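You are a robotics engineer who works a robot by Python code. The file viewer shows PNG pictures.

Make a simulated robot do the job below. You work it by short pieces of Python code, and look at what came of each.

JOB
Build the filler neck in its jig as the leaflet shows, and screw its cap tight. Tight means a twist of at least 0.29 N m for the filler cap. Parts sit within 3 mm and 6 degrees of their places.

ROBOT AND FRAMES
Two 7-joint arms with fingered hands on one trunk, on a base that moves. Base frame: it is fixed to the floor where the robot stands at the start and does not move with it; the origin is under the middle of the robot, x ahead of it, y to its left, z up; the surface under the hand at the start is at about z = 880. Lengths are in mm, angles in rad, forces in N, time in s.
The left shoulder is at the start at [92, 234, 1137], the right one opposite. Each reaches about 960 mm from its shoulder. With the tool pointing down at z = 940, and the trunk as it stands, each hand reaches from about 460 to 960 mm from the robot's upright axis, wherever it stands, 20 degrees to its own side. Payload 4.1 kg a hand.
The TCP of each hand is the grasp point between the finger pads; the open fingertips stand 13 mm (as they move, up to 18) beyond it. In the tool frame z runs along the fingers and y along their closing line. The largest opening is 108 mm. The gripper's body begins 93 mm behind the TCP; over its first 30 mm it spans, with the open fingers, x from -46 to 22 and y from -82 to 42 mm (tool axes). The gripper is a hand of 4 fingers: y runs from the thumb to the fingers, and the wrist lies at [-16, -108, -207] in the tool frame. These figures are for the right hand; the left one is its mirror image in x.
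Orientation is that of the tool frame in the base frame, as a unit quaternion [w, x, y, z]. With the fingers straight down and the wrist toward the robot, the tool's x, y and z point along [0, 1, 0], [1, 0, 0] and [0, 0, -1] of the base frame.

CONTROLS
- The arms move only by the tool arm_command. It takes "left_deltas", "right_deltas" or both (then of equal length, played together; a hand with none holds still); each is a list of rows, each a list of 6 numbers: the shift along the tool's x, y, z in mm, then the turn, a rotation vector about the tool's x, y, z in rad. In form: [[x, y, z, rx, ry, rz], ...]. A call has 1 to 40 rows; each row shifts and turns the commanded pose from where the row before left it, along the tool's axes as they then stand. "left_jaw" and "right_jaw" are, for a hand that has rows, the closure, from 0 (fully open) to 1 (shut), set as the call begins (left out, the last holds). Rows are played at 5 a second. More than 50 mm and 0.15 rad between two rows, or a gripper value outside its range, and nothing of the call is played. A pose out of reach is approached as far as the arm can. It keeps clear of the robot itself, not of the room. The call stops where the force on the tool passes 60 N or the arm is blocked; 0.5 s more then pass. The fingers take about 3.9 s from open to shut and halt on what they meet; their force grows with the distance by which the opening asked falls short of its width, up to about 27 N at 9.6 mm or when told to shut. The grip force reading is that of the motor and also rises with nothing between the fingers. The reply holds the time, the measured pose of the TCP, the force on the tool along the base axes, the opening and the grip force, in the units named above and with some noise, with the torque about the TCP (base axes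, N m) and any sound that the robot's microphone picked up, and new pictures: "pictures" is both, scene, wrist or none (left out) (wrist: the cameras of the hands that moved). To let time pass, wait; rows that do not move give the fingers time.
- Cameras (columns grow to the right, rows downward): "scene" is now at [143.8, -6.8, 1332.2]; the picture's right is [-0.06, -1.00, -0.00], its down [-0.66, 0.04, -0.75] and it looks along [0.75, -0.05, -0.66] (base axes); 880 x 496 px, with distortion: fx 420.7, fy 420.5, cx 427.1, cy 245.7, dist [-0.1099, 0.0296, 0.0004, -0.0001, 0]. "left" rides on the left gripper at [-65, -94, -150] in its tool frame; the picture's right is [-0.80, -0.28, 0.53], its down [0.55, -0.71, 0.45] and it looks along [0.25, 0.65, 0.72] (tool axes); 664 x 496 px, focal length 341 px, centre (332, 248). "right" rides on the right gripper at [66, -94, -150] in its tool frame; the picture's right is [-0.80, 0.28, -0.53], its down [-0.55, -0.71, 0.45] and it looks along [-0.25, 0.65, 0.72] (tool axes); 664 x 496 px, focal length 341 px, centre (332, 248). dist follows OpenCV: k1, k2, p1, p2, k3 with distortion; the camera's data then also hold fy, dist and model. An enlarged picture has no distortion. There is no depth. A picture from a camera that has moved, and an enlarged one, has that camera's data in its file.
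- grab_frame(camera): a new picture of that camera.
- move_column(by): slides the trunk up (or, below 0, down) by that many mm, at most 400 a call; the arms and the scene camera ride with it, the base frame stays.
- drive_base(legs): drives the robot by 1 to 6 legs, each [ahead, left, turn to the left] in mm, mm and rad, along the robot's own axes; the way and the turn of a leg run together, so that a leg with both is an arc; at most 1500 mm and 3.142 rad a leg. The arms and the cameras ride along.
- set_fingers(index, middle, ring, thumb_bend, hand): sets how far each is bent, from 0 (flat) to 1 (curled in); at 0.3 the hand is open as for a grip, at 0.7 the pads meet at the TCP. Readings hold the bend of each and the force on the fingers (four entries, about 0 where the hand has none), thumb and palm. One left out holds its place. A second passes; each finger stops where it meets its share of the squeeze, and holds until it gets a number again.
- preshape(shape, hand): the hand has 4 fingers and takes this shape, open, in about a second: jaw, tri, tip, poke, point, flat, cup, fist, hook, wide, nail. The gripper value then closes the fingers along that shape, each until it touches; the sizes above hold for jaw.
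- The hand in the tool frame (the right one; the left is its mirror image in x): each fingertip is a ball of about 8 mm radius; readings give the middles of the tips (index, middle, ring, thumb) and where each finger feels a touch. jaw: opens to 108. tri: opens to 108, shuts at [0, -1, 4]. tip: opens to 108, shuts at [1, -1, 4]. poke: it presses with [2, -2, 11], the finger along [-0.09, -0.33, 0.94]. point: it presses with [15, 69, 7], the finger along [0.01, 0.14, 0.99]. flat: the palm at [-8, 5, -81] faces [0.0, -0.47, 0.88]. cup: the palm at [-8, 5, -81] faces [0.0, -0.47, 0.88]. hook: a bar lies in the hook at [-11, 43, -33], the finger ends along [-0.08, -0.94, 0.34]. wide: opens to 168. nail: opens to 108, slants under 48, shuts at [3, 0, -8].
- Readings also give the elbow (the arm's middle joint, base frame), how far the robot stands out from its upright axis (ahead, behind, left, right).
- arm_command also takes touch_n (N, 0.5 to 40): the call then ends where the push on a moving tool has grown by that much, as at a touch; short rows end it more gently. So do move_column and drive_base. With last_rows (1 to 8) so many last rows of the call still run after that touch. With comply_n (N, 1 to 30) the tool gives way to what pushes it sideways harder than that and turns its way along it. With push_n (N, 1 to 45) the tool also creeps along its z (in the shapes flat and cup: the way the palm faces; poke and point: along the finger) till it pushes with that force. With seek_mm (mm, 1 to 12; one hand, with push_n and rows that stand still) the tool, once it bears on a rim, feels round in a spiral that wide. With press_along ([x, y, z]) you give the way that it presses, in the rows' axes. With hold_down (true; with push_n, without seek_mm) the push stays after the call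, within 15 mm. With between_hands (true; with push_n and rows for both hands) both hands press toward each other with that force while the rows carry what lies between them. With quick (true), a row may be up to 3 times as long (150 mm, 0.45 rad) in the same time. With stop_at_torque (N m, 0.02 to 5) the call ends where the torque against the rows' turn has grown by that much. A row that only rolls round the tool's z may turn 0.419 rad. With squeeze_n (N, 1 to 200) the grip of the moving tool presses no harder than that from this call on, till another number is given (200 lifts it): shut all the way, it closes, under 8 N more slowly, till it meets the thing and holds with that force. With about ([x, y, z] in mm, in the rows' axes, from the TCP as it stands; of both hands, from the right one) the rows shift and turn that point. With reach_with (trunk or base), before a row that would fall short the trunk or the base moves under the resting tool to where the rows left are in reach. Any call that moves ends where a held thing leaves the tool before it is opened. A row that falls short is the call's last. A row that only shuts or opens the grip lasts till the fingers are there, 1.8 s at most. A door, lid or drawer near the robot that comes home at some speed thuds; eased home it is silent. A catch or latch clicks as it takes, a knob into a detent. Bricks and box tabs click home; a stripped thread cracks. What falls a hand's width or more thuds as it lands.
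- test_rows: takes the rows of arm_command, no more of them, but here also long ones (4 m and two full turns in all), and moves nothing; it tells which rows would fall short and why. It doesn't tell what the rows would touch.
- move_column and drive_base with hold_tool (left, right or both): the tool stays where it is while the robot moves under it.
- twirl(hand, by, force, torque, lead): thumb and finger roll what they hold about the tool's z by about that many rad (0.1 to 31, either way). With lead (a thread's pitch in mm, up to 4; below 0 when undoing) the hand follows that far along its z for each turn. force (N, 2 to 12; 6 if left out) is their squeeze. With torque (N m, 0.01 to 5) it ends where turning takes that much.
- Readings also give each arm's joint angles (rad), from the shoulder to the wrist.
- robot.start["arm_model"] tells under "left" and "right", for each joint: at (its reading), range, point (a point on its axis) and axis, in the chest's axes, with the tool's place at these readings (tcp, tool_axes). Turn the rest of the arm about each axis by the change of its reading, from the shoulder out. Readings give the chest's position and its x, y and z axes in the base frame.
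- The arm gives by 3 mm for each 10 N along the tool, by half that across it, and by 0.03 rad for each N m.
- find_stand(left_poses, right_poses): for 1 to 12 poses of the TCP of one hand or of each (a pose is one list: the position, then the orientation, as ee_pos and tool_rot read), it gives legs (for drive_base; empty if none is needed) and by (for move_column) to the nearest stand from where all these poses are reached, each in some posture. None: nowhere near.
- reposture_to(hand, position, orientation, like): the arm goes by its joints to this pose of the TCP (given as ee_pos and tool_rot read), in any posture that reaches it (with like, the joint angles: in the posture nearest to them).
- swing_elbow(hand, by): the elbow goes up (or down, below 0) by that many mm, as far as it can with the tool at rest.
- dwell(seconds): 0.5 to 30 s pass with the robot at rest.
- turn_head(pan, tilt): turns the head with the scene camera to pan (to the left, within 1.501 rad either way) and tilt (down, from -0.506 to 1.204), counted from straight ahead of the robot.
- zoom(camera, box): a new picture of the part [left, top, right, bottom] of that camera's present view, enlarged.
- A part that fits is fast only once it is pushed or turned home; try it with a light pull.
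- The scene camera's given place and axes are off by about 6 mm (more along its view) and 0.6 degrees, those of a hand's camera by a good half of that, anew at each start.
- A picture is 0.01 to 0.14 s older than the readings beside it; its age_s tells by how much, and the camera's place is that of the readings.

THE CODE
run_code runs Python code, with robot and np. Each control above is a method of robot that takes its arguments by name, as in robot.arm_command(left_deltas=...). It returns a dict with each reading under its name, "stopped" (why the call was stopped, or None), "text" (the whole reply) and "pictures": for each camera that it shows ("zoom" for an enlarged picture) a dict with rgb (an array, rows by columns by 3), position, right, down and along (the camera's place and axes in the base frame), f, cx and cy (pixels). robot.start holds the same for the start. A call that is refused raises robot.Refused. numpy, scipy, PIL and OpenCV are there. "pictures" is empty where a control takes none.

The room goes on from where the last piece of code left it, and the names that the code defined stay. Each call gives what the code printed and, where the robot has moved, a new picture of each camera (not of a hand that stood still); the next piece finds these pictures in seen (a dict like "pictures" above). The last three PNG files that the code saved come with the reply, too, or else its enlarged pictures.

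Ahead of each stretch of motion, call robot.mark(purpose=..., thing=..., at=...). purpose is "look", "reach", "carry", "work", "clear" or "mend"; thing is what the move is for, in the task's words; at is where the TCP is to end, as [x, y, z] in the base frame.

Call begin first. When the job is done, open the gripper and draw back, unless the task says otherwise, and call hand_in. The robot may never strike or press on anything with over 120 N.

Request:
begin()

```text
The code runs in /workdir/runs/start0.
t: 0.0
left_ee_pos: [629.6, 143.7, 1169.1]
left_tool_rot: [-0.001, 0.707, 0.707, 0.0]
left_contact_force: [-0.8, -0.2, -0.9]
left_moment: [-0.01, 0.01, 0.03]
left_gripper_width: 107.6
left_grip_force: 0.0
left_shape: jaw
left_bend: [0.3, 0.3, 0.3, 0.3]
left_finger forces: [0.0, 0.1, 0.0, 0.0, 0.0, 0.0]
left_fingertips: [[-8.6, 61.8, 4.5], [10.5, 61.4, 3.9], [28.6, 61.9, 0.3], [7.0, -60.8, 1.2]]
left_joint angles: [1.466, 0.908, -0.709, 2.011, 1.227, -1.892, 1.236]
left_elbow: [421.4, 429.0, 1185.1]
right_ee_pos: [599.0, -363.3, 1206.5]
right_tool_rot: [-0.001, 0.707, 0.707, 0.0]
right_contact_force: [0.4, 0.3, -0.6]
right_moment: [0.02, -0.01, -0.02]
right_gripper_width: 107.8
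right_grip_force: 0.1
right_shape: jaw
right_bend: [0.3, 0.3, 0.3, 0.3]
right_finger forces: [0.1, 0.1, 0.0, 0.1, 0.0, 0.1]
right_fingertips: [[9.0, 60.7, 3.8], [-9.0, 62.1, 4.4], [-27.7, 61.7, -0.4], [-7.1, -60.1, 1.9]]
right_joint angles: [1.344, 1.381, -0.522, 1.566, -1.723, 1.707, -2.681]
right_elbow: [286.7, -550.5, 1216.6]
trunk travel left (down, up): [-625.0, 315.0]
robot x, y, heading: [-0.6, 0.5, 0.002]
stands out: [712.0, 289.0, 506.0, 632.0]
chest position: [4.3, -1.1, 1117.6]
chest axes: [[1.0, 0.0, -0.0042], [0.0, 1.0, 0.0009], [0.0042, -0.0009, 1.0]]
head pan, tilt: [-0.063, 0.723]
at 0 s; pictures: scene, right, left
```

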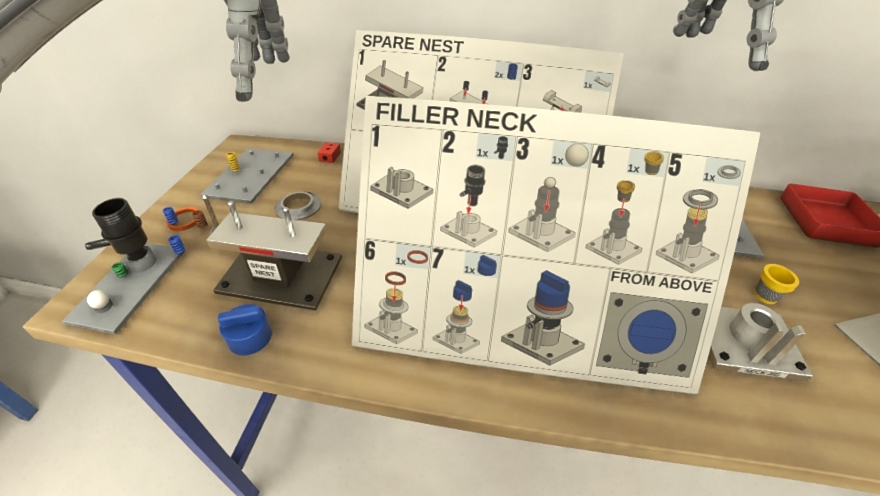

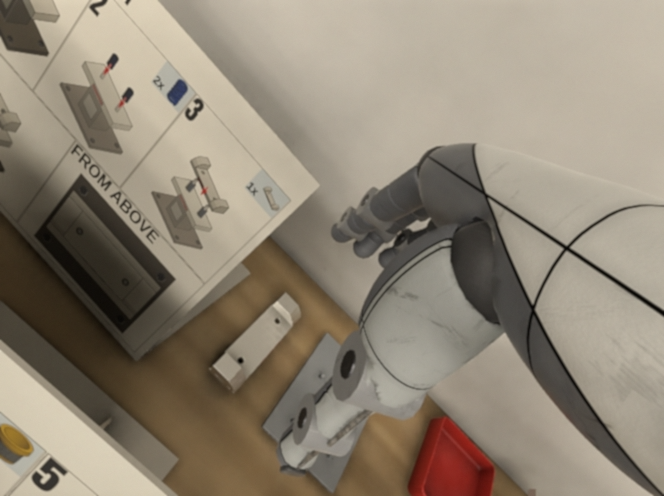

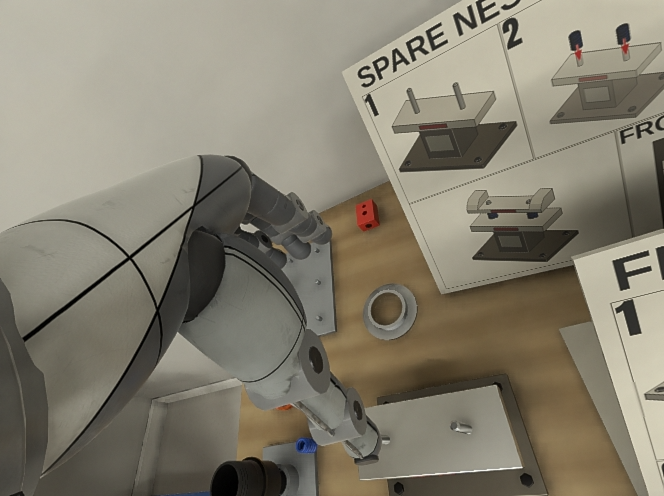

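```python
from PIL import Image
import cv2
def sv(p,name):
    Image.fromarray(p['rgb']).save(name)
def Z(cam,box,name=None):
    r=robot.zoom(camera=cam,box=box); p=r['pictures']['zoom']
    if name: sv(p,name)
    return p
a=Z('scene',[350,100,590,260],'a.png')
b=Z('scene',[560,120,760,290],'b.png')
c=Z('scene',[350,235,720,400],'c.png')
print({k:v for k,v in a.items() if k!='rgb'}, a['rgb'].shape)
print(robot.start.keys())
print({k:v for k,v in robot.start['pictures']['scene'].items() if k!='rgb'})
print(robot.start['arm_model'])
```

```text
{'position': array([ 143.8,   -6.8, 1332.2]), 'right': array([-6.34e-02, -9.98e-01, -6.00e-04]), 'down': array([-0.6625,  0.0426, -0.7478]), 'along': array([ 0.7464, -0.047 , -0.6639]), 'f': 1270.3, 'cx': 304.9, 'cy': 453.5, 'age_s': 0.029} (497, 880, 3)
dict_keys(['stopped', 'text', 't', 'left_ee_pos', 'left_tool_rot', 'left_contact_force', 'left_moment', 'left_gripper_width', 'left_grip_force', 'left_shape', 'left_bend', 'left_finger forces', 'left_fingertips', 'left_joint angles', 'left_elbow', 'right_ee_pos', 'right_tool_rot', 'right_contact_force', 'right_moment', 'right_gripper_width', 'right_grip_force', 'right_shape', 'right_bend', 'right_finger forces', 'right_fingertips', 'right_joint angles', 'right_elbow', 'trunk travel left (down, up)', 'robot x, y, heading', 'stands out', 'chest position', 'chest axes', 'head pan, tilt', 'pictures', 'arm_model'])
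{'position': array([ 143.8,   -6.8, 1332.2]), 'right': array([-6.34e-02, -9.98e-01, -6.00e-04]), 'down': array([-0.6625,  0.0426, -0.7478]), 'along': array([ 0.7464, -0.047 , -0.6639]), 'f': 420.7, 'cx': 427.1, 'cy': 245.7, 'fy': 420.5, 'dist': array([-1.099e-01,  2.960e-02,  4.000e-04, -1.000e-04,  0.000e+00]), 'model': 'radial', 'age_s': 0.029}
{'left': {'at': [1.46677, 0.90705, -0.70773, 2.0101, 1.22627, -1.89229, 1.23552], 'range': [[-1.15192, 2.96706], [-0.40143, 2.56563], [-2.56563, 2.56563], [0.03491, 2.51327], [-2.86234, 2.86234], [-2.00713, 2.00713], [-3.00197, 3.00197]], 'point': [[65.3, 166.7, 0.4], [86.8, 234.5, 19.1], [180.6, 300.0, 29.4], [413.5, 430.1, 70.3], [448.7, 342.1, 126.6], [510.2, 162.5, 263.0], [543.6, 162.5, 219.3]], 'axis': [[0.0012, -0.9556, -0.2947], [0.0999, -0.2931, 0.9509], [-0.8165, -0.5703, -0.09], [0.3671, -0.3925, -0.8433], [-0.056, 0.8956, -0.4413], [-0.7499, -0.3295, -0.5737], [-0.6078, 0.0005, 0.7941]], 'slides': [False, False, False, False, False, False, False], 'tcp': [619.9, 146.2, 56.9], 'tool_axes': [[-0.0001, 1.0, -0.0008], [1.0, 0.0001, 0.0075], [0.0075, -0.0008, -1.0]]}, 'right': {'at': [1.34478, 1.37986, -0.52238, 1.56626, -1.72334, 1.70641, -2.6803], 'range': [[-1.15192, 2.96706], [-0.40143, 2.56563], [-2.56563, 2.56563], [0.03491, 2.51327], [-2.86234, 2.86234], [-2.00713, 2.00713], [-3.00197, 3.00197]], 'point': [[65.3, -164.7, 0.7], [86.4, -233.2, 17.0], [139.1, -333.6, 35.7], [281.6, -553.7, 99.5], [361.8, -534.6, 172.8], [478.4, -377.1, 300.2], [511.8, -377.1, 256.5]], 'axis': [[-0.0012, -0.9551, 0.2964], [-0.2202, -0.2888, -0.9317], [0.4587, -0.8736, 0.1624], [-0.6362, -0.1953, 0.7464], [0.6224, 0.4418, 0.6461], [-0.354, 0.8951, -0.2711], [0.6075, -0.0004, -0.7943]], 'slides': [False, False, False, False, False, False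, False], 'tcp': [588.1, -361.0, 94.0], 'tool_axes': [[-0.0004, 1.0, -0.0008], [1.0, 0.0004, 0.0072], [0.0072, -0.0008, -1.0]]}}
at 0 s; pictures: a.png, b.png, c.png
```

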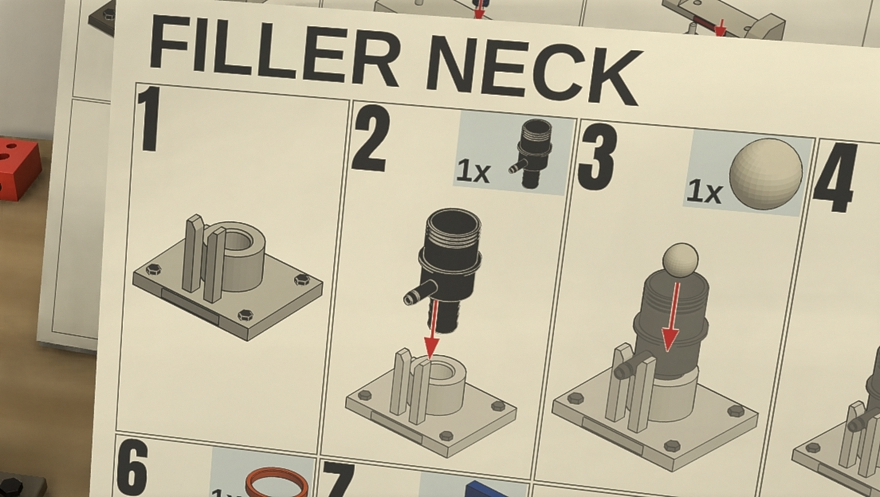

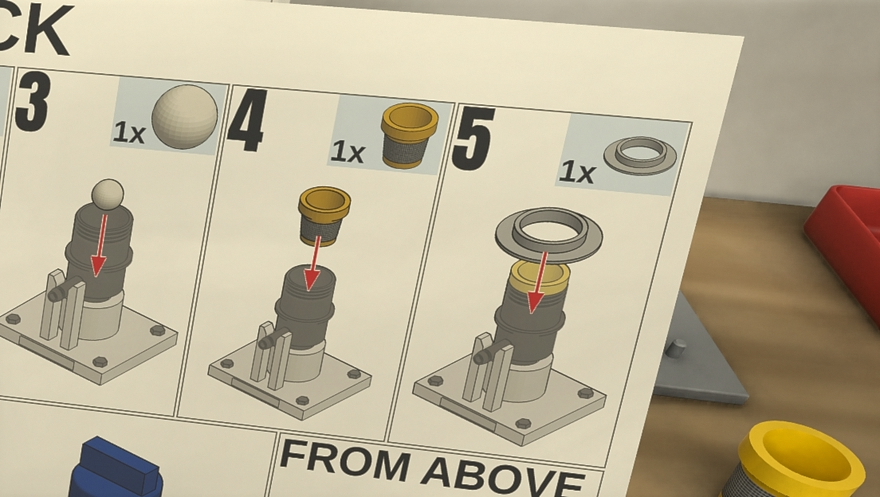

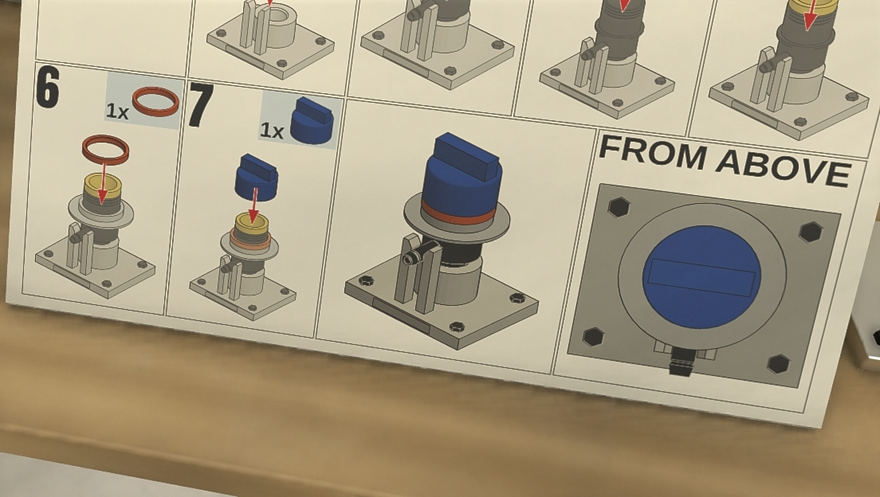

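```python
P1=Z('scene',[50,180,230,340],'a.png')
P2=Z('scene',[190,140,370,360],'b.png')
P3=Z('scene',[690,250,860,390],'c.png')
```

```text
at 0 s; pictures: a.png, b.png, c.png
```

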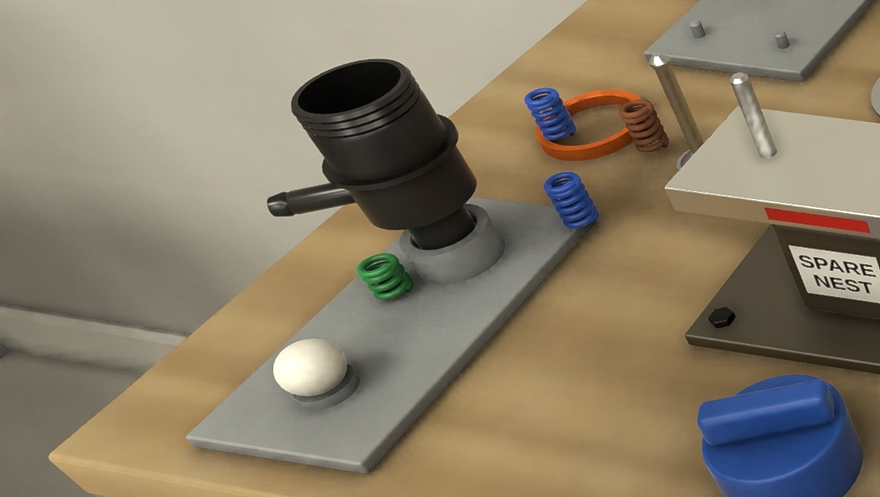

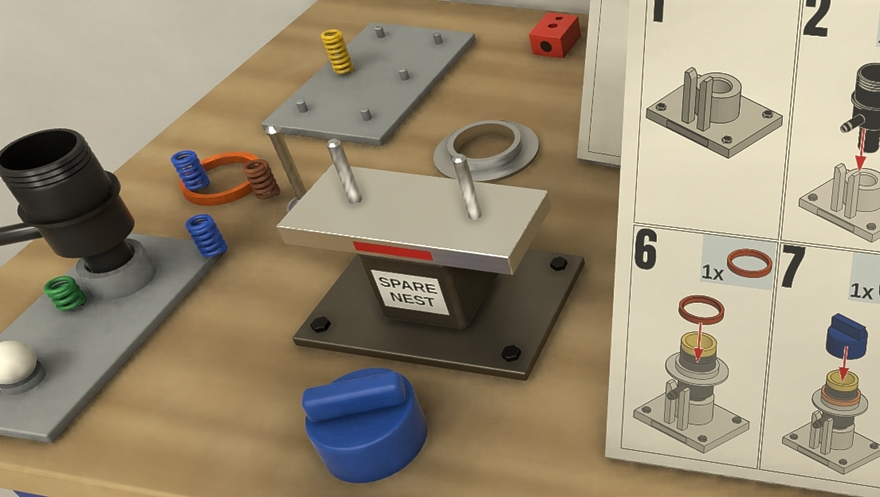

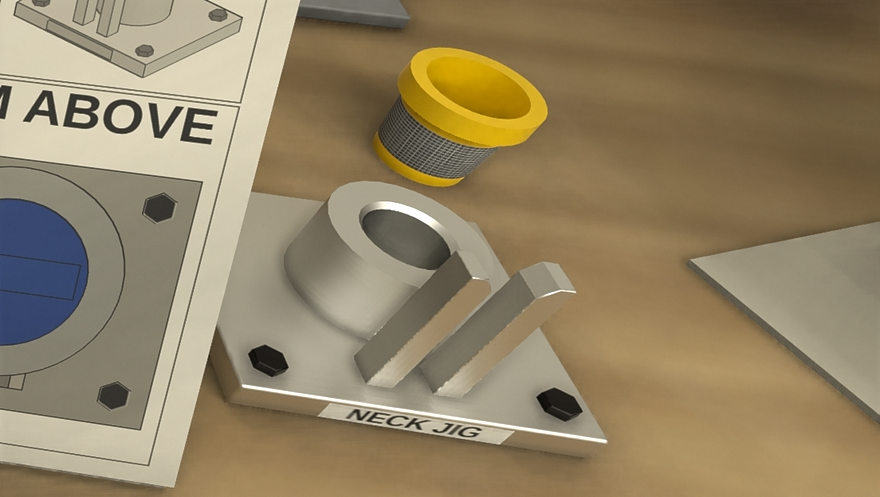

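```python
from scipy.spatial.transform import Rotation as Rot
from scipy.optimize import least_squares
np.set_printoptions(precision=2,suppress=True,linewidth=160)
def ray(p,uv):
    u,v=uv
    fy=p.get('fy',p['f'])
    if 'dist' in p and p['dist'] is not None:
        K=np.array([[p['f'],0,p['cx']],[0,fy,p['cy']],[0,0,1.]])
        x,y=cv2.undistortPointsIter(np.array([[[u,v]]],float),K,np.array(p['dist']),None,None,(3,100,1e-9))[0,0]
    else:
        x,y=(u-p['cx'])/p['f'],(v-p['cy'])/fy
    d=x*np.array(p['right'])+y*np.array(p['down'])+np.array(p['along'])
    return np.array(p['position'],float),d/np.linalg.norm(d)
def onz(p,uv,z):
    o,d=ray(p,uv); return o+d*(z-o[2])/d[2]
def proj(p,X):
    X=np.atleast_2d(np.array(X,float))-np.array(p['position'])
    x=X@np.array(p['right']);y=X@np.array(p['down']);z=X@np.array(p['along'])
    x=x/z;y=y/z
    if 'dist' in p and p['dist'] is not None:
        k1,k2,p1,p2,k3=p['dist'];r2=x*x+y*y;s=1+k1*r2+k2*r2**2+k3*r2**3
        x,y=x*s+2*p1*x*y+p2*(r2+2*x*x),y*s+p1*(r2+2*y*y)+2*p2*x*y
    return np.c_[x*p['f']+p['cx'],y*p.get('fy',p['f'])+p['cy']]
def tri(*obs):
    A=np.zeros((3,3));b=np.zeros(3);R=[]
    for p,uv in obs:
        o,d=ray(p,uv);M=np.eye(3)-np.outer(d,d);A+=M;b+=M@o;R.append((o,M))
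    X=np.linalg.solve(A,b)
    return X,[float(np.linalg.norm(M@(X-o))) for o,M in R]
S0=robot.start['pictures']['scene'];L0=robot.start['pictures']['left'];R0=robot.start['pictures']['right']
print('flange top',tri((P2,(485,143)),(L0,(387,307))))
print('red block',tri((P2,(557,20)),(L0,(366,210))))
print('nest corner',tri((P2,(583,257)),(L0,(508,375))))
for n,p,uv in [('ball',P1,(326,385)),('neckholder',P1,(455,255)),('ring',P1,(592,128)),('cap',P2,(371,440)),('flange',P2,(486,152)),('strainer',P3,(420,158)),('jigc1',P3,(228,402)),('jigc2',P3,(603,457)),('leafL',S0,(353,347)),('leafR',S0,(697,393)),('tableL',S0,(24,327)),('tableR',S0,(879,467))]:
    print(n,onz(p,uv,880))
```

```text
flange top (array([767.06, 184.98, 896.04]), [2.136009964940356, 2.1360099649404587])
red block (array([918.49, 139.77, 924.81]), [1.2427739414418977, 1.2427739414418852])
nest corner (array([623.84,  94.75, 895.7 ]), [0.22691705694883416, 0.2269170569487964])
ball [551.37 447.79 880.  ]
neckholder [640.92 427.97 880.  ]
ring [750.65 396.9  880.  ]
cap [486.53 210.87 880.  ]
flange [776.78 191.27 880.  ]
strainer [ 505.06 -544.03  880.  ]
jigc1 [ 394.49 -387.19  880.  ]
jigc2 [ 364.38 -509.3   880.  ]
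leafL [462.81  68.5  880.  ]
leafR [ 363.79 -347.31  880.  ]
tableL [514.39 548.73 880.  ]
tableR [ 259.93 -505.54  880.  ]
at 0 s; pictures: none, as the robot has not moved
```

```python
Zn=Z('scene',[55,192,202,275],'a.png')
Zr=Z('scene',[120,185,267,268],'b.png')
Zb=Z('scene',[45,255,192,338],'c.png')
for p in (Zn,Zr,Zb): print(p['f'],p['cx'],p['cy'])
```

```text
2166.7 2075.6 317.6
2272.9 1758.9 359.4
2142.5 2118.4 -31.3
at 0 s; pictures: a.png, b.png, c.png
```

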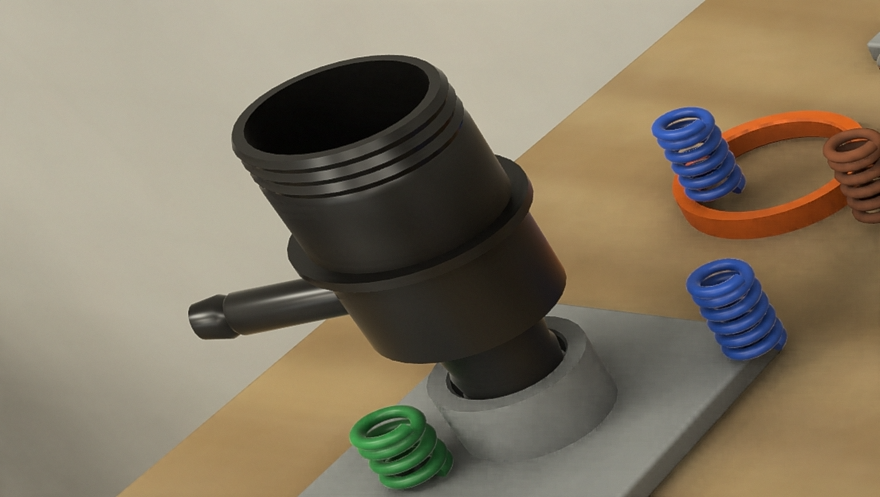

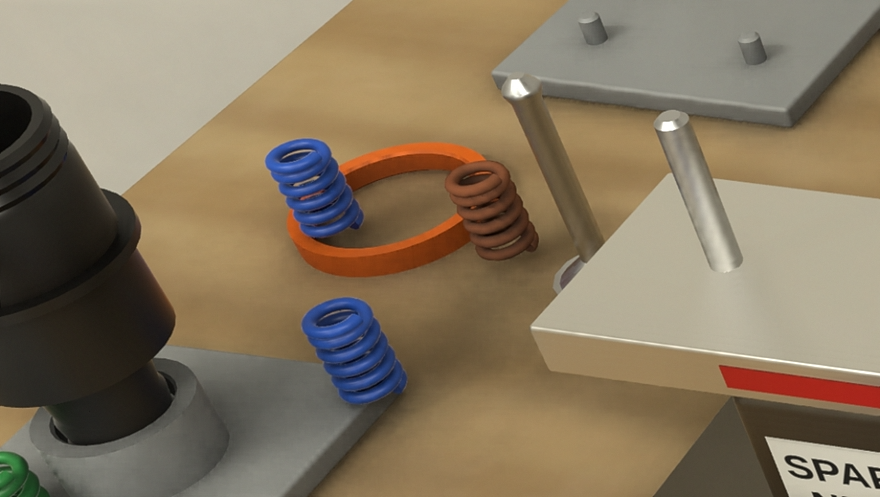

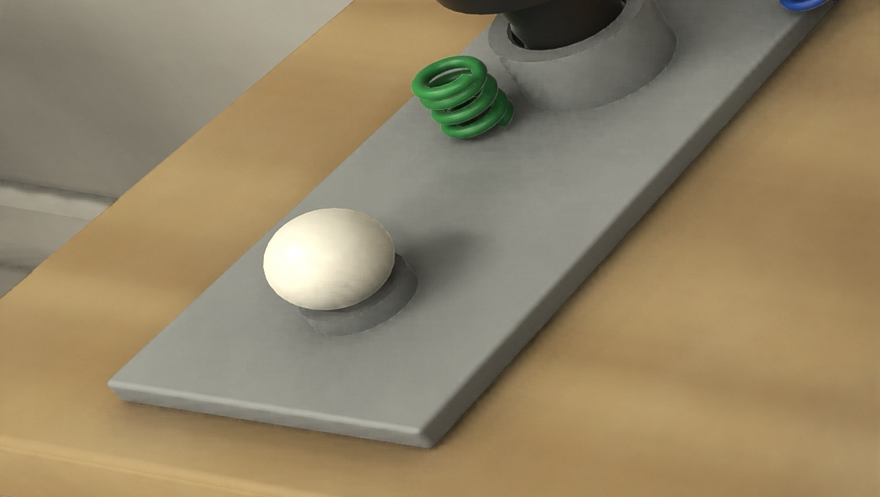

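```python
Zc=Z('scene',[175,285,322,368],'a.png')
Zf=Z('scene',[225,170,372,253],'b.png')
Zj=Z('scene',[690,298,837,381],'c.png')
Zs=Z('scene',[700,245,847,328],'d0.png')
import os; os.remove('d0.png')
for p in (Zc,Zf,Zj): print(p['f'],p['cx'],p['cy'])
```

```text
2337.3 1468.2 -217.6
2423.0 1197.5 451.8
2093.6 -1366.9 -257.6
at 0 s; pictures: a.png, b.png, c.png
```

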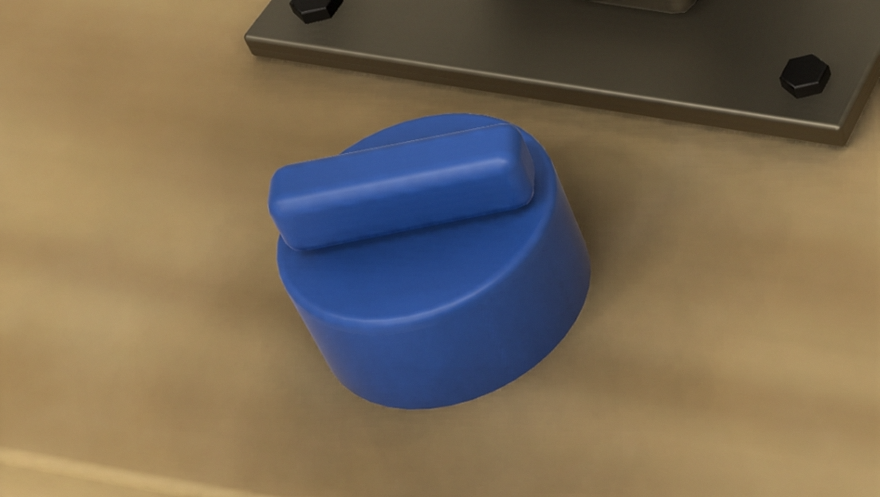

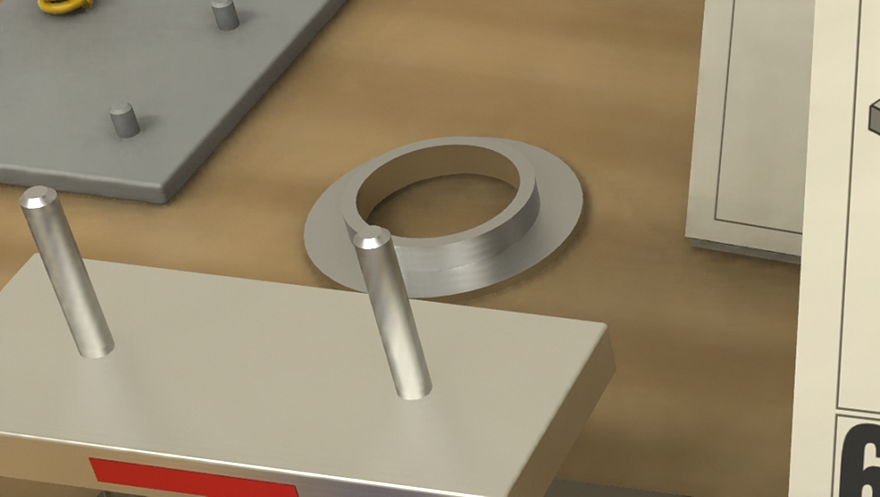

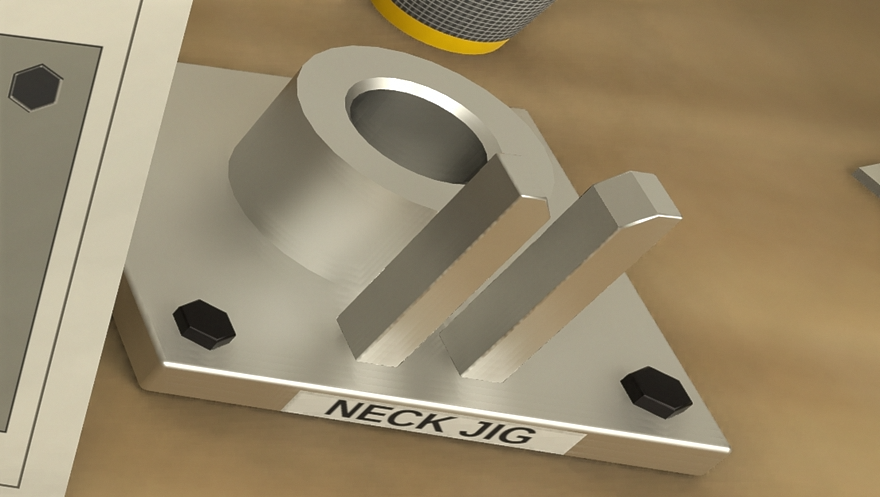

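```python
Z('scene',[420,160,540,250],'a.png')
Z('scene',[490,265,610,370],'b.png')
Z('scene',[355,265,500,360],'c.png')
```

```text
at 0 s; pictures: a.png, b.png, c.png
```

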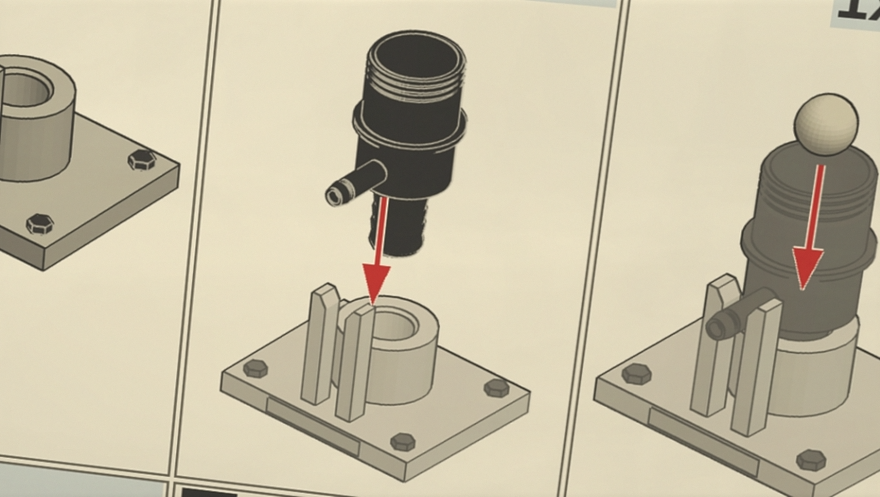

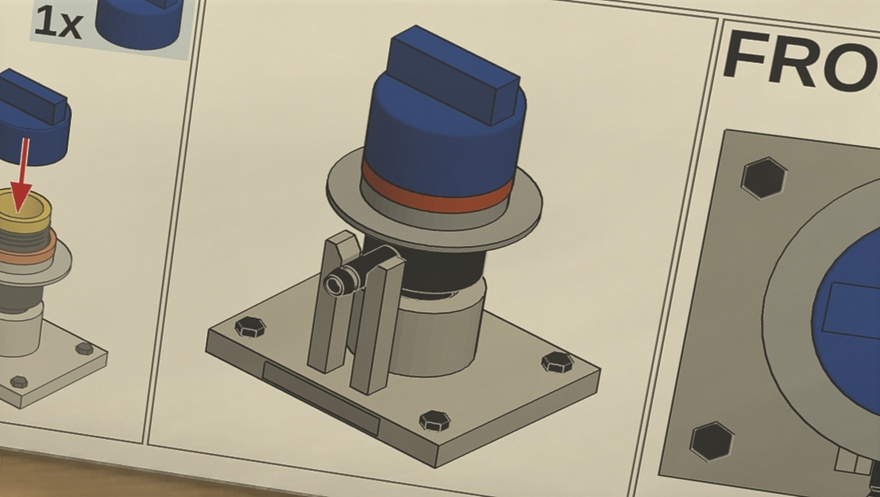

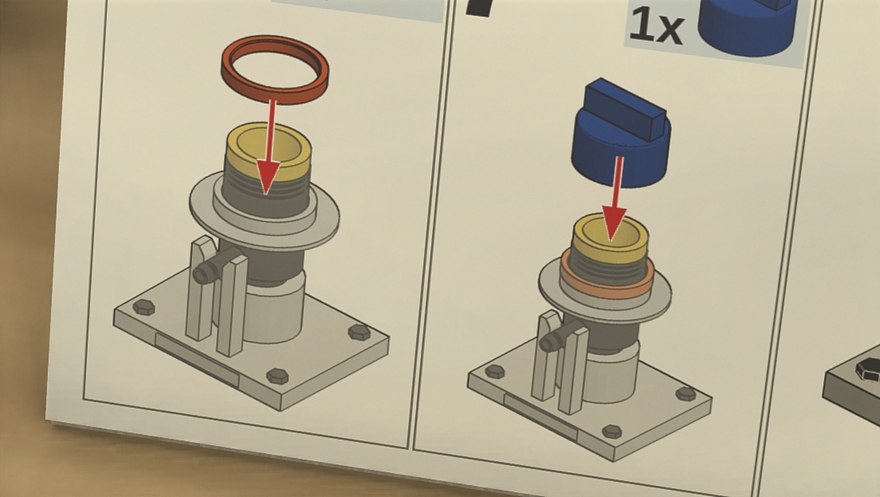

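```python
def q2R(q): return Rot.from_quat([q[1],q[2],q[3],q[0]]).as_matrix()
def R2q(R): 
    q=Rot.from_matrix(R).as_quat(); return [float(q[3]),float(q[0]),float(q[1]),float(q[2])]
st=robot.start
def pose(h,s=None):
    s=s or st
    return np.array(s[h+'_ee_pos'],float),q2R(s[h+'_tool_rot'])
def tips(h,s=None):
    s=s or st
    p,R=pose(h,s); return p+np.array(s[h+'_fingertips'])@R.T
def circ(c,r,n=90):
    t=np.linspace(0,2*np.pi,n); return np.array(c,float)+np.c_[r*np.cos(t),r*np.sin(t),0*t]
def draw(p,name,curves=(),pts=(),balls=(),col=(255,0,255)):
    im=p['rgb'].copy()
    for c in curves:
        cv2.polylines(im,[np.round(proj(p,c)*16).astype(np.int32)],False,col,1,cv2.LINE_AA,4)
    for X in pts:
        u=proj(p,X)[0]; cv2.drawMarker(im,(int(round(u[0])),int(round(u[1]))),(0,255,0),cv2.MARKER_CROSS,10,1)
    for X,r in balls:
        d=np.array(X)-p['position'];d/=np.linalg.norm(d);a=np.cross(d,[0,0,1.]);a/=np.linalg.norm(a);b=np.cross(d,a)
        t=np.linspace(0,2*np.pi,60)[:,None]
        cv2.polylines(im,[np.round(proj(p,np.array(X)+r*(a*np.cos(t)+b*np.sin(t)))*16).astype(np.int32)],False,(0,255,255),1,cv2.LINE_AA,4)
    Image.fromarray(im).save(name)
Zl=Z('scene',[180,30,327,113]);Zrr=Z('scene',[650,0,797,83])
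draw(Zl,'a.png',balls=[(t,8) for t in tips('left')])
draw(Zrr,'b.png',balls=[(t,8) for t in tips('right')])
ZL0=Z('left',[190,270,490,495],'c.png')
```

```text
at 0 s; pictures: a.png, b.png, c.png
```

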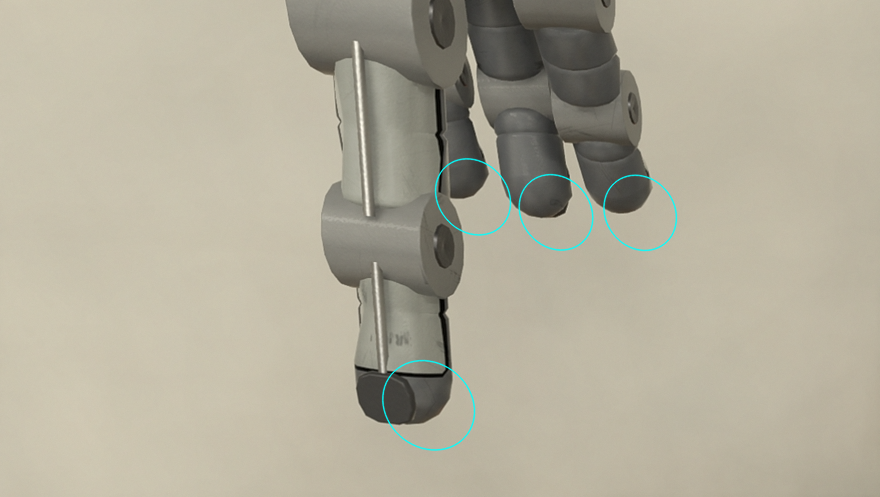

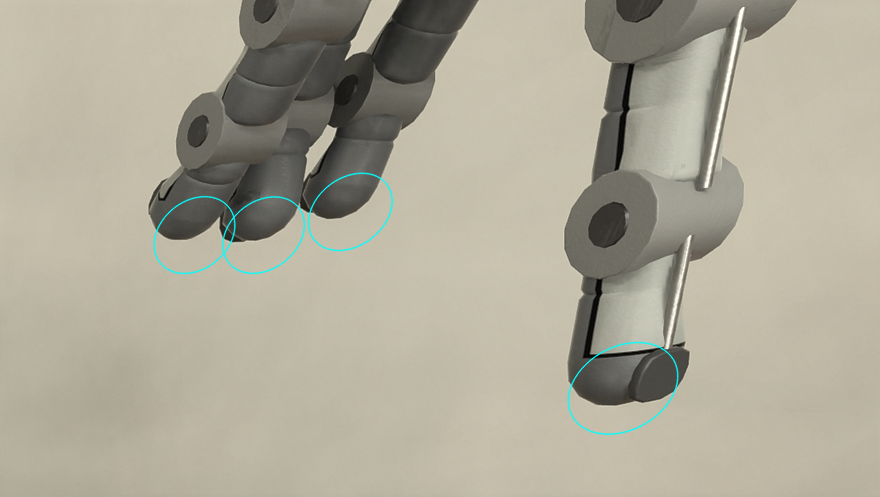

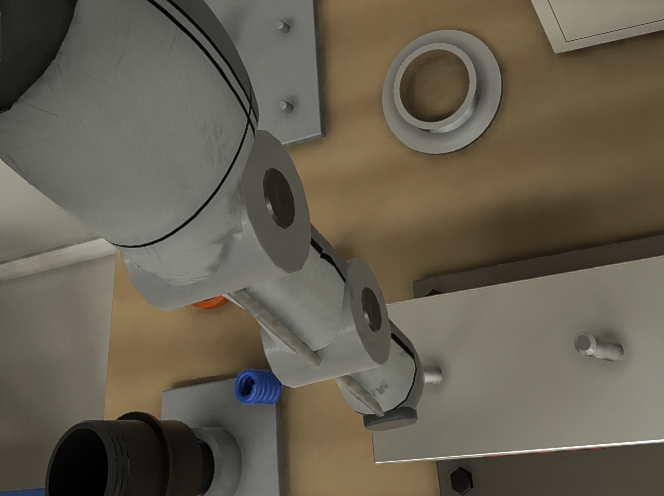

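```python
print('leaf TL',tri((S0,(366,97)),(L0,(573,257))))
print('leaf2 TL',tri((S0,(356,31)),(L0,(342,72))))
print('leaf2 BL',tri((S0,(339,208)),(L0,(441,293))))
print('leaf2 TR',tri((S0,(623,53)),(R0,(319,186))))
ZLa=Z('left',[300,40,660,310],'a.png')
ZLb=Z('left',[340,330,560,495],'b.png')
ZRa=Z('right',[120,160,480,495],'c.png')
```

```text
leaf TL (array([ 602.91,   32.62, 1149.69]), [0.16412376848573784, 0.1641237684857973])
leaf2 TL (array([ 858.92,   60.67, 1158.18]), [0.17370738756794554, 0.1737073875679793])
leaf2 BL (array([744.53, 109.53, 895.16]), [0.46759388599726187, 0.46759388599733576])
leaf2 TR (array([ 746.59, -332.26, 1152.93]), [2.198060146682336, 2.1980601466826175])
at 0 s; pictures: a.png, b.png, c.png
```

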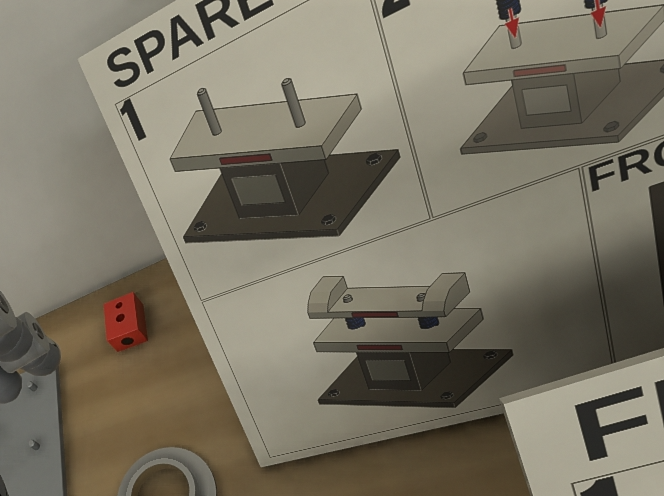

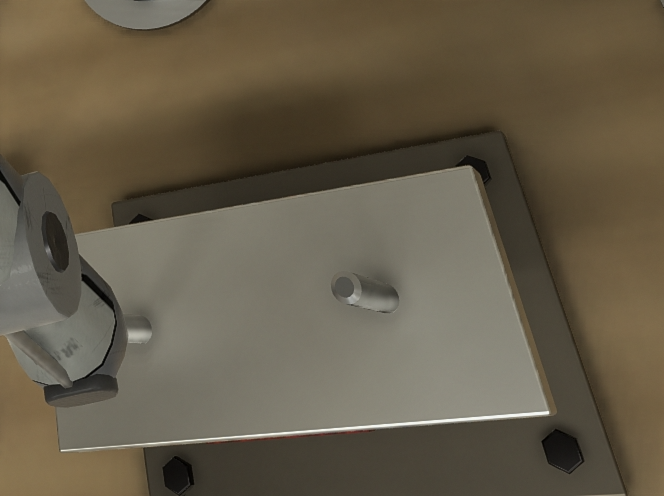

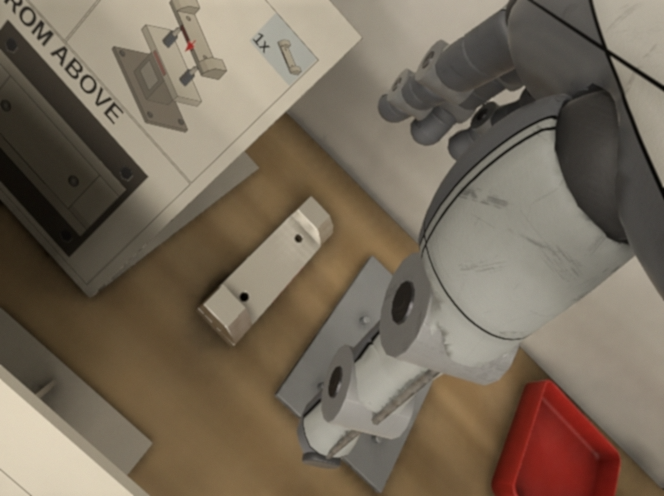

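```python
ZSa=Z('scene',[290,20,437,110],'a.png')
ZSb=Z('scene',[195,195,375,315],'b.png')
ZSc=Z('scene',[600,40,780,145],'c.png')
```

```text
at 0 s; pictures: a.png, b.png, c.png
```

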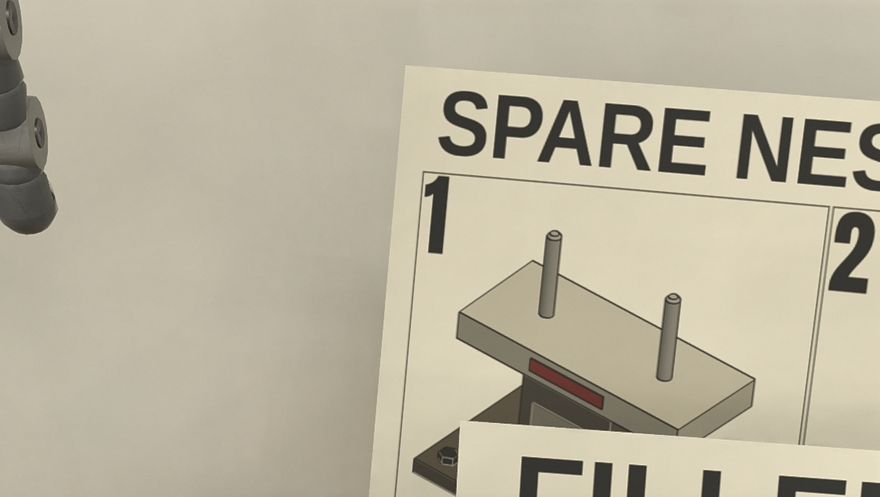

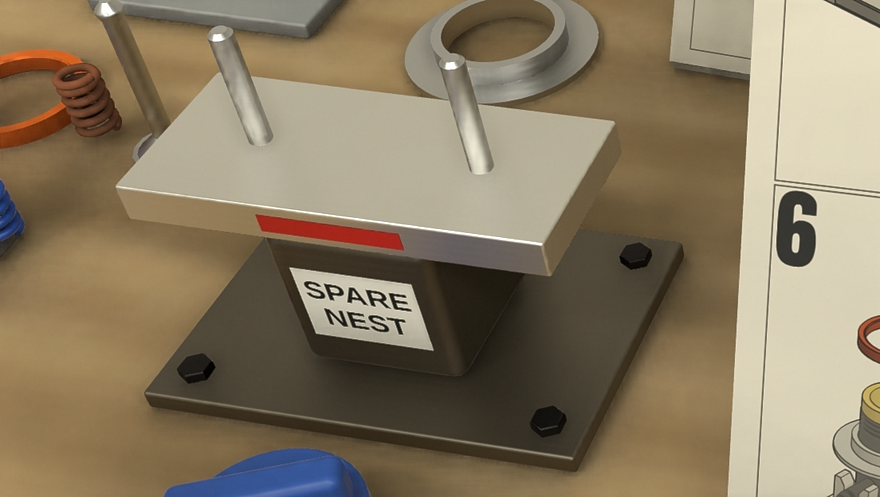

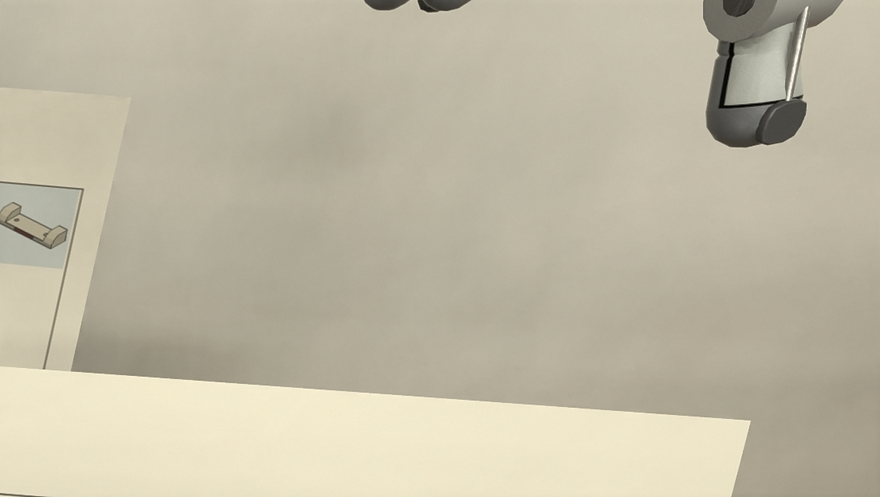

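```python
CAL={c:np.zeros(6) for c in ('scene','left','right')}
def camof(p):
    return p['cam']
for p in (S0,P1,P2,P3,Zn,Zr,Zb,Zc,Zf,Zj,Zs,Zl,Zrr,ZSa,ZSb,ZSc): p['cam']='scene'
for p in (L0,ZL0,ZLa,ZLb): p['cam']='left'
for p in (R0,ZRa): p['cam']='right'
def Z(cam,box,name=None):
    r=robot.zoom(camera=cam,box=[int(round(b)) for b in box]); p=r['pictures']['zoom']; p['cam']=cam
    if name: sv(p,name)
    return p
def G(cam,name=None):
    r=robot.grab_frame(camera=cam); p=r['pictures'][cam]; p['cam']=cam
    if name: sv(p,name)
    return p
def C(p,cal=None):
    if p.get('cor'): return p
    c=(cal or CAL)[p['cam']]
    R=np.c_[p['right'],p['down'],p['along']]
    R2=R@Rot.from_rotvec(c[3:]*1e-3).as_matrix()
    q=dict(p);q['position']=p['position']+R@c[:3];q['right'],q['down'],q['along']=R2.T;q['cor']=True
    return q
KN=[] # known points: (pic, uv, X, sigma_mm)
tl=tips('left',robot.start);tr=tips('right',robot.start)
for uv,X in zip([(616,175),(534,179),(450,159),(403,379)],tl): KN.append((Zl,uv,X,1.5))
for uv,X in zip([(188,200),(257,201),(343,178),(623,359)],tr): KN.append((Zrr,uv,X,1.5))
OB={ 
 'l2TL':[(ZSa,(406,66)),(ZLa,(78,59))],
 'l2in':[(ZSa,(423,172)),(ZLa,(115,104))],
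 'l2pin1':[(ZSa,(554,234)),(ZLa,(202,90))],
 'l2pin2':[(ZSa,(673,296)),(ZLa,(287,81))],
 'l1TL':[(ZSa,(461,422)),(ZLa,(505,405))],
 'l2BL':[(Zf,(686,238)),(ZL0,(554,53))],
 'l2inBL':[(Zf,(716,219)),(ZL0,(566,40))],
 'nestFL':[(ZSb,(117,187)),(ZLb,(61,451))],
 'nestFR':[(ZSb,(543,244)),(ZLb,(551,413))],
 'nestBR':[(ZSb,(614,121)),(ZLb,(472,166))],
 'pinRtop':[(ZSb,(452,60)),(ZLb,(345,287))],
 'boltFL':[(ZSb,(195,365)),(ZLb,(176,474))],
 'boltFR':[(ZSb,(548,418)),(ZLb,(561,450))],
 'baseBR':[(ZSb,(682,243)),(ZLb,(501,131))],
 'tray2pin':[(Zf,(121,108)),(ZL0,(285,105))],
 'tray2pin2':[(P2,(403,72)),(ZL0,(282,25))],
 'l2TR':[(ZSc,(131,98)),(ZRa,(360,38))],
 'l2inTR':[(ZSc,(84,189)),(ZRa,(317,60))],
 'tray3c':[(P3,(409,18)),(ZRa,(381,491))],
}
SAMEZ=[('nestFL','nestFR'),('nestFR','nestBR'),('boltFL','boltFR'),('l2TL','l2TR'),('l2in','l2inTR'),('tray2pin','tray2pin2')]
def rayres(p,uv,X,cal):
    o,d=ray(C(p,cal),uv);v=X-o;e=v-d*(v@d)
    return np.array([e@p['right'],e@p['down'],e@p['along']])
def BA(verbose=True):
    global CAL,PT
    names=list(OB)
    x0=np.r_[np.concatenate([CAL[c] for c in ('scene','left','right')]),np.concatenate([tri(*[(C(p),uv) for p,uv in OB[n]])[0] for n in names])]
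    def un(x):
        return {'scene':x[:6],'left':x[6:12],'right':x[12:18]},{n:x[18+3*i:21+3*i] for i,n in enumerate(names)}
    def f(x):
        cal,P=un(x);r=[]
        r+=list(cal['scene']/[4,4,6,7,7,7]);r+=list(cal['left']/[2,2,3,4,4,4]);r+=list(cal['right']/[2,2,3,4,4,4])
        for p,uv,X,s in KN: r+=list(rayres(p,uv,X,cal)/s)
        for n in names:
            for p,uv in OB[n]: r+=list(rayres(p,uv,P[n],cal)/0.6)
        for a,b in SAMEZ: r.append((P[a][2]-P[b][2])/0.3)
        return np.array(r)
    s=least_squares(f,x0,loss='soft_l1',f_scale=2)
    CAL,PT=un(s.x)
    if verbose:
        sd=np.sqrt(np.diag(np.linalg.inv(s.jac.T@s.jac)));sc,sp=un(sd)
        for c in CAL: print(c,CAL[c],'+-',sc[c])
        for n in names: print(n,PT[n],'+-',sp[n],[round(float(np.linalg.norm(rayres(p,uv,PT[n],CAL))),1) for p,uv in OB[n]])
        print('known',[round(float(np.linalg.norm(rayres(p,uv,X,CAL))),1) for p,uv,X,s in KN])
BA()
```

```text
scene [-1.75  2.14  3.29 -6.01  7.04  3.84] +- [2.11 2.   1.46 3.96 2.98 2.08]
left [ 1.3   0.01 -1.84 -1.33  2.   -4.03] +- [1.38 1.46 1.93 3.25 3.17 3.  ]
right [ 0.23  2.66  5.92 -0.75 -0.33  1.71] +- [1.79 1.52 2.71 3.49 3.78 4.03]
l2TL [ 883.97   58.13 1145.13] +- [4.85 1.03 1.63] [0.1, 0.1]
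l2in [ 867.42   54.86 1118.8 ] +- [4.41 1.   1.68] [0.3, 0.1]
l2pin1 [ 845.08   14.1  1106.06] +- [4.61 0.88 1.95] [0.2, 0.2]
l2pin2 [ 823.99  -21.76 1093.26] +- [4.25 0.86 1.91] [0.3, 0.3]
l1TL [ 601.66   30.13 1144.91] +- [2.57 0.87 1.44] [0.1, 0.1]
l2BL [747.68 108.14 882.82] +- [3.88 1.33 3.27] [0.4, 0.4]
l2inBL [747.74  97.87 889.49] +- [3.85 1.25 3.2 ] [0.1, 0.1]
nestFL [582.14 262.76 964.02] +- [2.83 2.03 2.45] [0.3, 0.2]
nestFR [544.11 119.06 964.07] +- [2.54 1.25 2.44] [0.1, 0.1]
nestBR [604.73 103.12 964.11] +- [2.85 1.15 2.44] [0.4, 0.3]
pinRtop [ 583.37  144.55 1008.59] +- [2.7  1.31 2.26] [0.0, 0.0]
boltFL [570.52 258.12 890.11] +- [2.92 2.13 3.06] [0.1, 0.1]
boltFR [536.63 130.49 890.12] +- [2.66 1.4  3.06] [0.2, 0.2]
baseBR [625.85  92.6  886.55] +- [3.11 1.19 3.11] [0.2, 0.2]
tray2pin [811.58 288.7  894.88] +- [4.55 2.67 3.5 ] [0.8, 0.5]
tray2pin2 [873.   270.95 894.8 ] +- [5.06 2.59 3.51] [0.8, 0.5]
l2TR [ 748.96 -337.16 1145.14] +- [3.6  2.03 1.62] [0.1, 0.2]
l2inTR [ 737.51 -323.95 1118.83] +- [3.4  1.92 1.68] [0.2, 0.2]
tray3c [ 572.7  -587.63  887.78] +- [3.1  4.41 3.7 ] [0.2, 0.2]
known [1.4, 0.4, 1.3, 1.2, 0.6, 0.5, 0.6, 1.1]
at 0 s; pictures: none, as the robot has not moved
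```

```python
def fitaxis(circles,fixz={},fixr={},x0=None,show=True):
    # circles: name -> list of (pic,[uv...]); all share one vertical axis
    names=list(circles)
    rays={n:[ray(C(p),uv) for p,uvs in circles[n] for uv in uvs] for n in names}
    def un(x):
        return x[:2],{n:(fixz.get(n,x[2+2*i]),fixr.get(n,x[3+2*i])) for i,n in enumerate(names)}
    def f(x):
        c,P=un(x);r=[]
        for n in names:
            z,rad=P[n]
            for o,d in rays[n]:
                X=o+d*(z-o[2])/d[2]; r.append(np.linalg.norm(X[:2]-c)-rad)
        return np.array(r)
    n0=list(fixz)[0] if fixz else names[0]
    z0=fixz.get(n0,900)
    c0=np.mean([(o+d*(z0-o[2])/d[2])[:2] for o,d in rays[n0]],0) if x0 is None else np.array(x0,float)
    init=[]
    for n in names:
        zs=[]
        for o,d in rays[n]:
            t=(c0-o[:2])@d[:2]/(d[:2]@d[:2]); zs.append(o[2]+t*d[2])
        init+=[np.mean(zs),20]
    s=least_squares(f,np.r_[c0,init])
    c,P=un(s.x)
    if show: print('axis',c,{n:(round(float(z),1),round(float(2*r),1)) for n,(z,r) in P.items()},'rms',np.sqrt(np.mean(s.fun**2)).round(2))
    return c,P
def curves(c,P): return [circ([*c,z],r) for z,r in P.values()]
neck=fitaxis({
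 'hb':[(Zn,[(617,392),(610,415),(580,439),(540,455),(500,460),(470,454)])],
 'ht':[(Zn,[(427,383),(440,403),(480,412),(520,405),(560,384),(587,347),(575,323),(550,316)])],
 'hti':[(Zn,[(446,380),(460,395),(490,399),(530,388),(560,363),(567,345),(558,330)])],
 'topi':[(Zn,[(245,135),(256,149),(290,154),(340,146),(390,125),(420,101),(430,82),(418,66),(385,61),(330,70),(280,94),(255,116)])],
 'topo':[(Zn,[(232,140),(240,118),(280,85),(330,64),(385,55),(425,61),(446,80)])],
 'bodyb':[(Zn,[(385,356),(420,363),(470,356),(520,334),(556,302),(566,278)])],
 'collart':[(Zn,[(289,245),(300,270),(340,281),(400,274),(460,250),(510,213),(528,182),(515,161)])],
 },fixz={'hb':886})
draw(C(Zn),'a.png',curves(*neck))
jig=fitaxis({
 'b':[(Zj,[(229,170),(236,200),(265,238),(300,263),(335,279)])],
 'to':[(Zj,[(297,85),(305,60),(345,46),(400,52),(460,76),(510,110),(545,150),(553,175),(308,125),(340,165),(390,196),(430,208)])],
 'ti':[(Zj,[(345,105),(355,84),(385,77),(430,86),(470,110),(497,145),(355,135),(385,165),(430,183)])],
 },fixz={'b':892})
draw(C(Zj),'b.png',curves(*jig))
for n,uv,z in [('FL',(164,363),892),('FR',(729,450),892),('FLb',(141,388),880),('FRb',(712,474),880),('BR',(525,110),892),('p1a',(357,360),892),('p1b',(397,366),892),('p1c',(336,320),892),('p2a',(462,376),892),('p2b',(504,382),892),('p2c',(439,336),892),('bL',(207,320),896),('bR',(661,388),896)]:
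    print(n,onz(C(Zj),uv,z))
cap=fitaxis({
 'b':[(Zc,[(591,270),(580,315),(540,362),(480,396),(420,409),(375,403),(345,385)])],
 't':[(Zc,[(278,255),(290,295),(330,322),(380,325),(440,309),(500,272),(545,220),(555,180),(540,143),(500,119),(460,113),(400,123),(350,147)])]},fixz={'b':880})
draw(C(Zc),'c.png',curves(*cap))
fl=fitaxis({
 'o':[(Zf,[(305,235),(318,200),(370,160),(470,137),(540,146),(583,195),(565,240),(500,282),(430,296),(330,274)]),(ZL0,[(382,95),(445,30),(502,88),(438,154),(400,49),(487,49),(484,133),(397,137)])],
 'ti':[(Zf,[(356,205),(380,168),(455,144),(505,156),(520,180),(495,217),(420,238)]),(ZL0,[(400,88),(435,50),(469,85),(434,122)])],
 'to':[(Zf,[(342,205),(536,180),(500,227),(425,249)]),(ZL0,[(393,88),(436,42),(477,85),(433,130)])]},fixz={'o':883})
ring=fitaxis({
 'b':[(Zr,[(296,250),(320,270),(355,276),(400,271),(445,256),(468,243)])],
 'to':[(Zr,[(288,222),(300,246),(345,257),(400,249),(450,229),(345,163),(385,149),(425,143),(465,147),(485,158)])],
 'ti':[(Zr,[(310,238),(350,249),(400,241),(445,221),(352,170),(390,156),(430,151),(462,157)])]},fixz={'b':880})
stra=fitaxis({
 'b':[(P3,[(373,145),(380,162),(405,179),(435,186),(458,182)])],
 'to':[(P3,[(411,68),(420,52),(445,47),(490,58),(530,84),(548,110),(540,125),(510,129),(460,117),(425,93)])],
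 'ti':[(P3,[(427,72),(433,59),(452,56),(490,66),(520,87),(531,105),(523,117),(503,119),(465,109),(438,90)])],
 'rb':[(P3,[(398,88),(405,106),(435,131),(470,143),(500,147),(522,142)])]},fixz={'b':880})
```

```text
axis [626.36 407.83] {'hb': (886.0, 40.3), 'ht': (905.1, 40.3), 'hti': (905.7, 30.4), 'topi': (995.9, 39.9), 'topo': (995.5, 47.0), 'bodyb': (927.7, 47.5), 'collart': (960.8, 55.5)} rms 0.39
axis [ 424.71 -455.49] {'b': (892.0, 52.1), 'to': (924.1, 52.7), 'ti': (924.0, 33.4)} rms 0.59
FL [ 386.87 -383.21  892.  ]
FR [ 356.53 -497.59  892.  ]
FLb [ 387.47 -383.99  880.  ]
FRb [ 356.93 -502.3   880.  ]
BR [ 451.55 -523.07  892.  ]
p1a [ 384.44 -428.99  892.  ]
p1b [ 382.26 -437.28  892.  ]
p1c [ 395.06 -431.33  892.  ]
p2a [ 378.69 -450.61  892.  ]
p2b [ 376.51 -459.26  892.  ]
p2c [ 389.19 -452.81  892.  ]
bL [ 394.92 -396.94  896.  ]
bR [ 370.37 -490.09  896.  ]
axis [481.56 203.58] {'b': (880.0, 58.7), 't': (911.4, 57.9)} rms 0.4
axis [765.81 183.21] {'o': (883.0, 83.8), 'ti': (891.6, 48.7), 'to': (891.4, 58.8)} rms 0.63
axis [740.72 383.72] {'b': (880.0, 60.1), 'to': (887.1, 58.6), 'ti': (886.9, 49.7)} rms 0.32
axis [ 494.88 -537.1 ] {'b': (880.0, 32.1), 'to': (924.8, 47.4), 'ti': (925.1, 36.0), 'rb': (912.8, 44.9)} rms 0.43
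at 0 s; pictures: a.png, b.png, c.png
```

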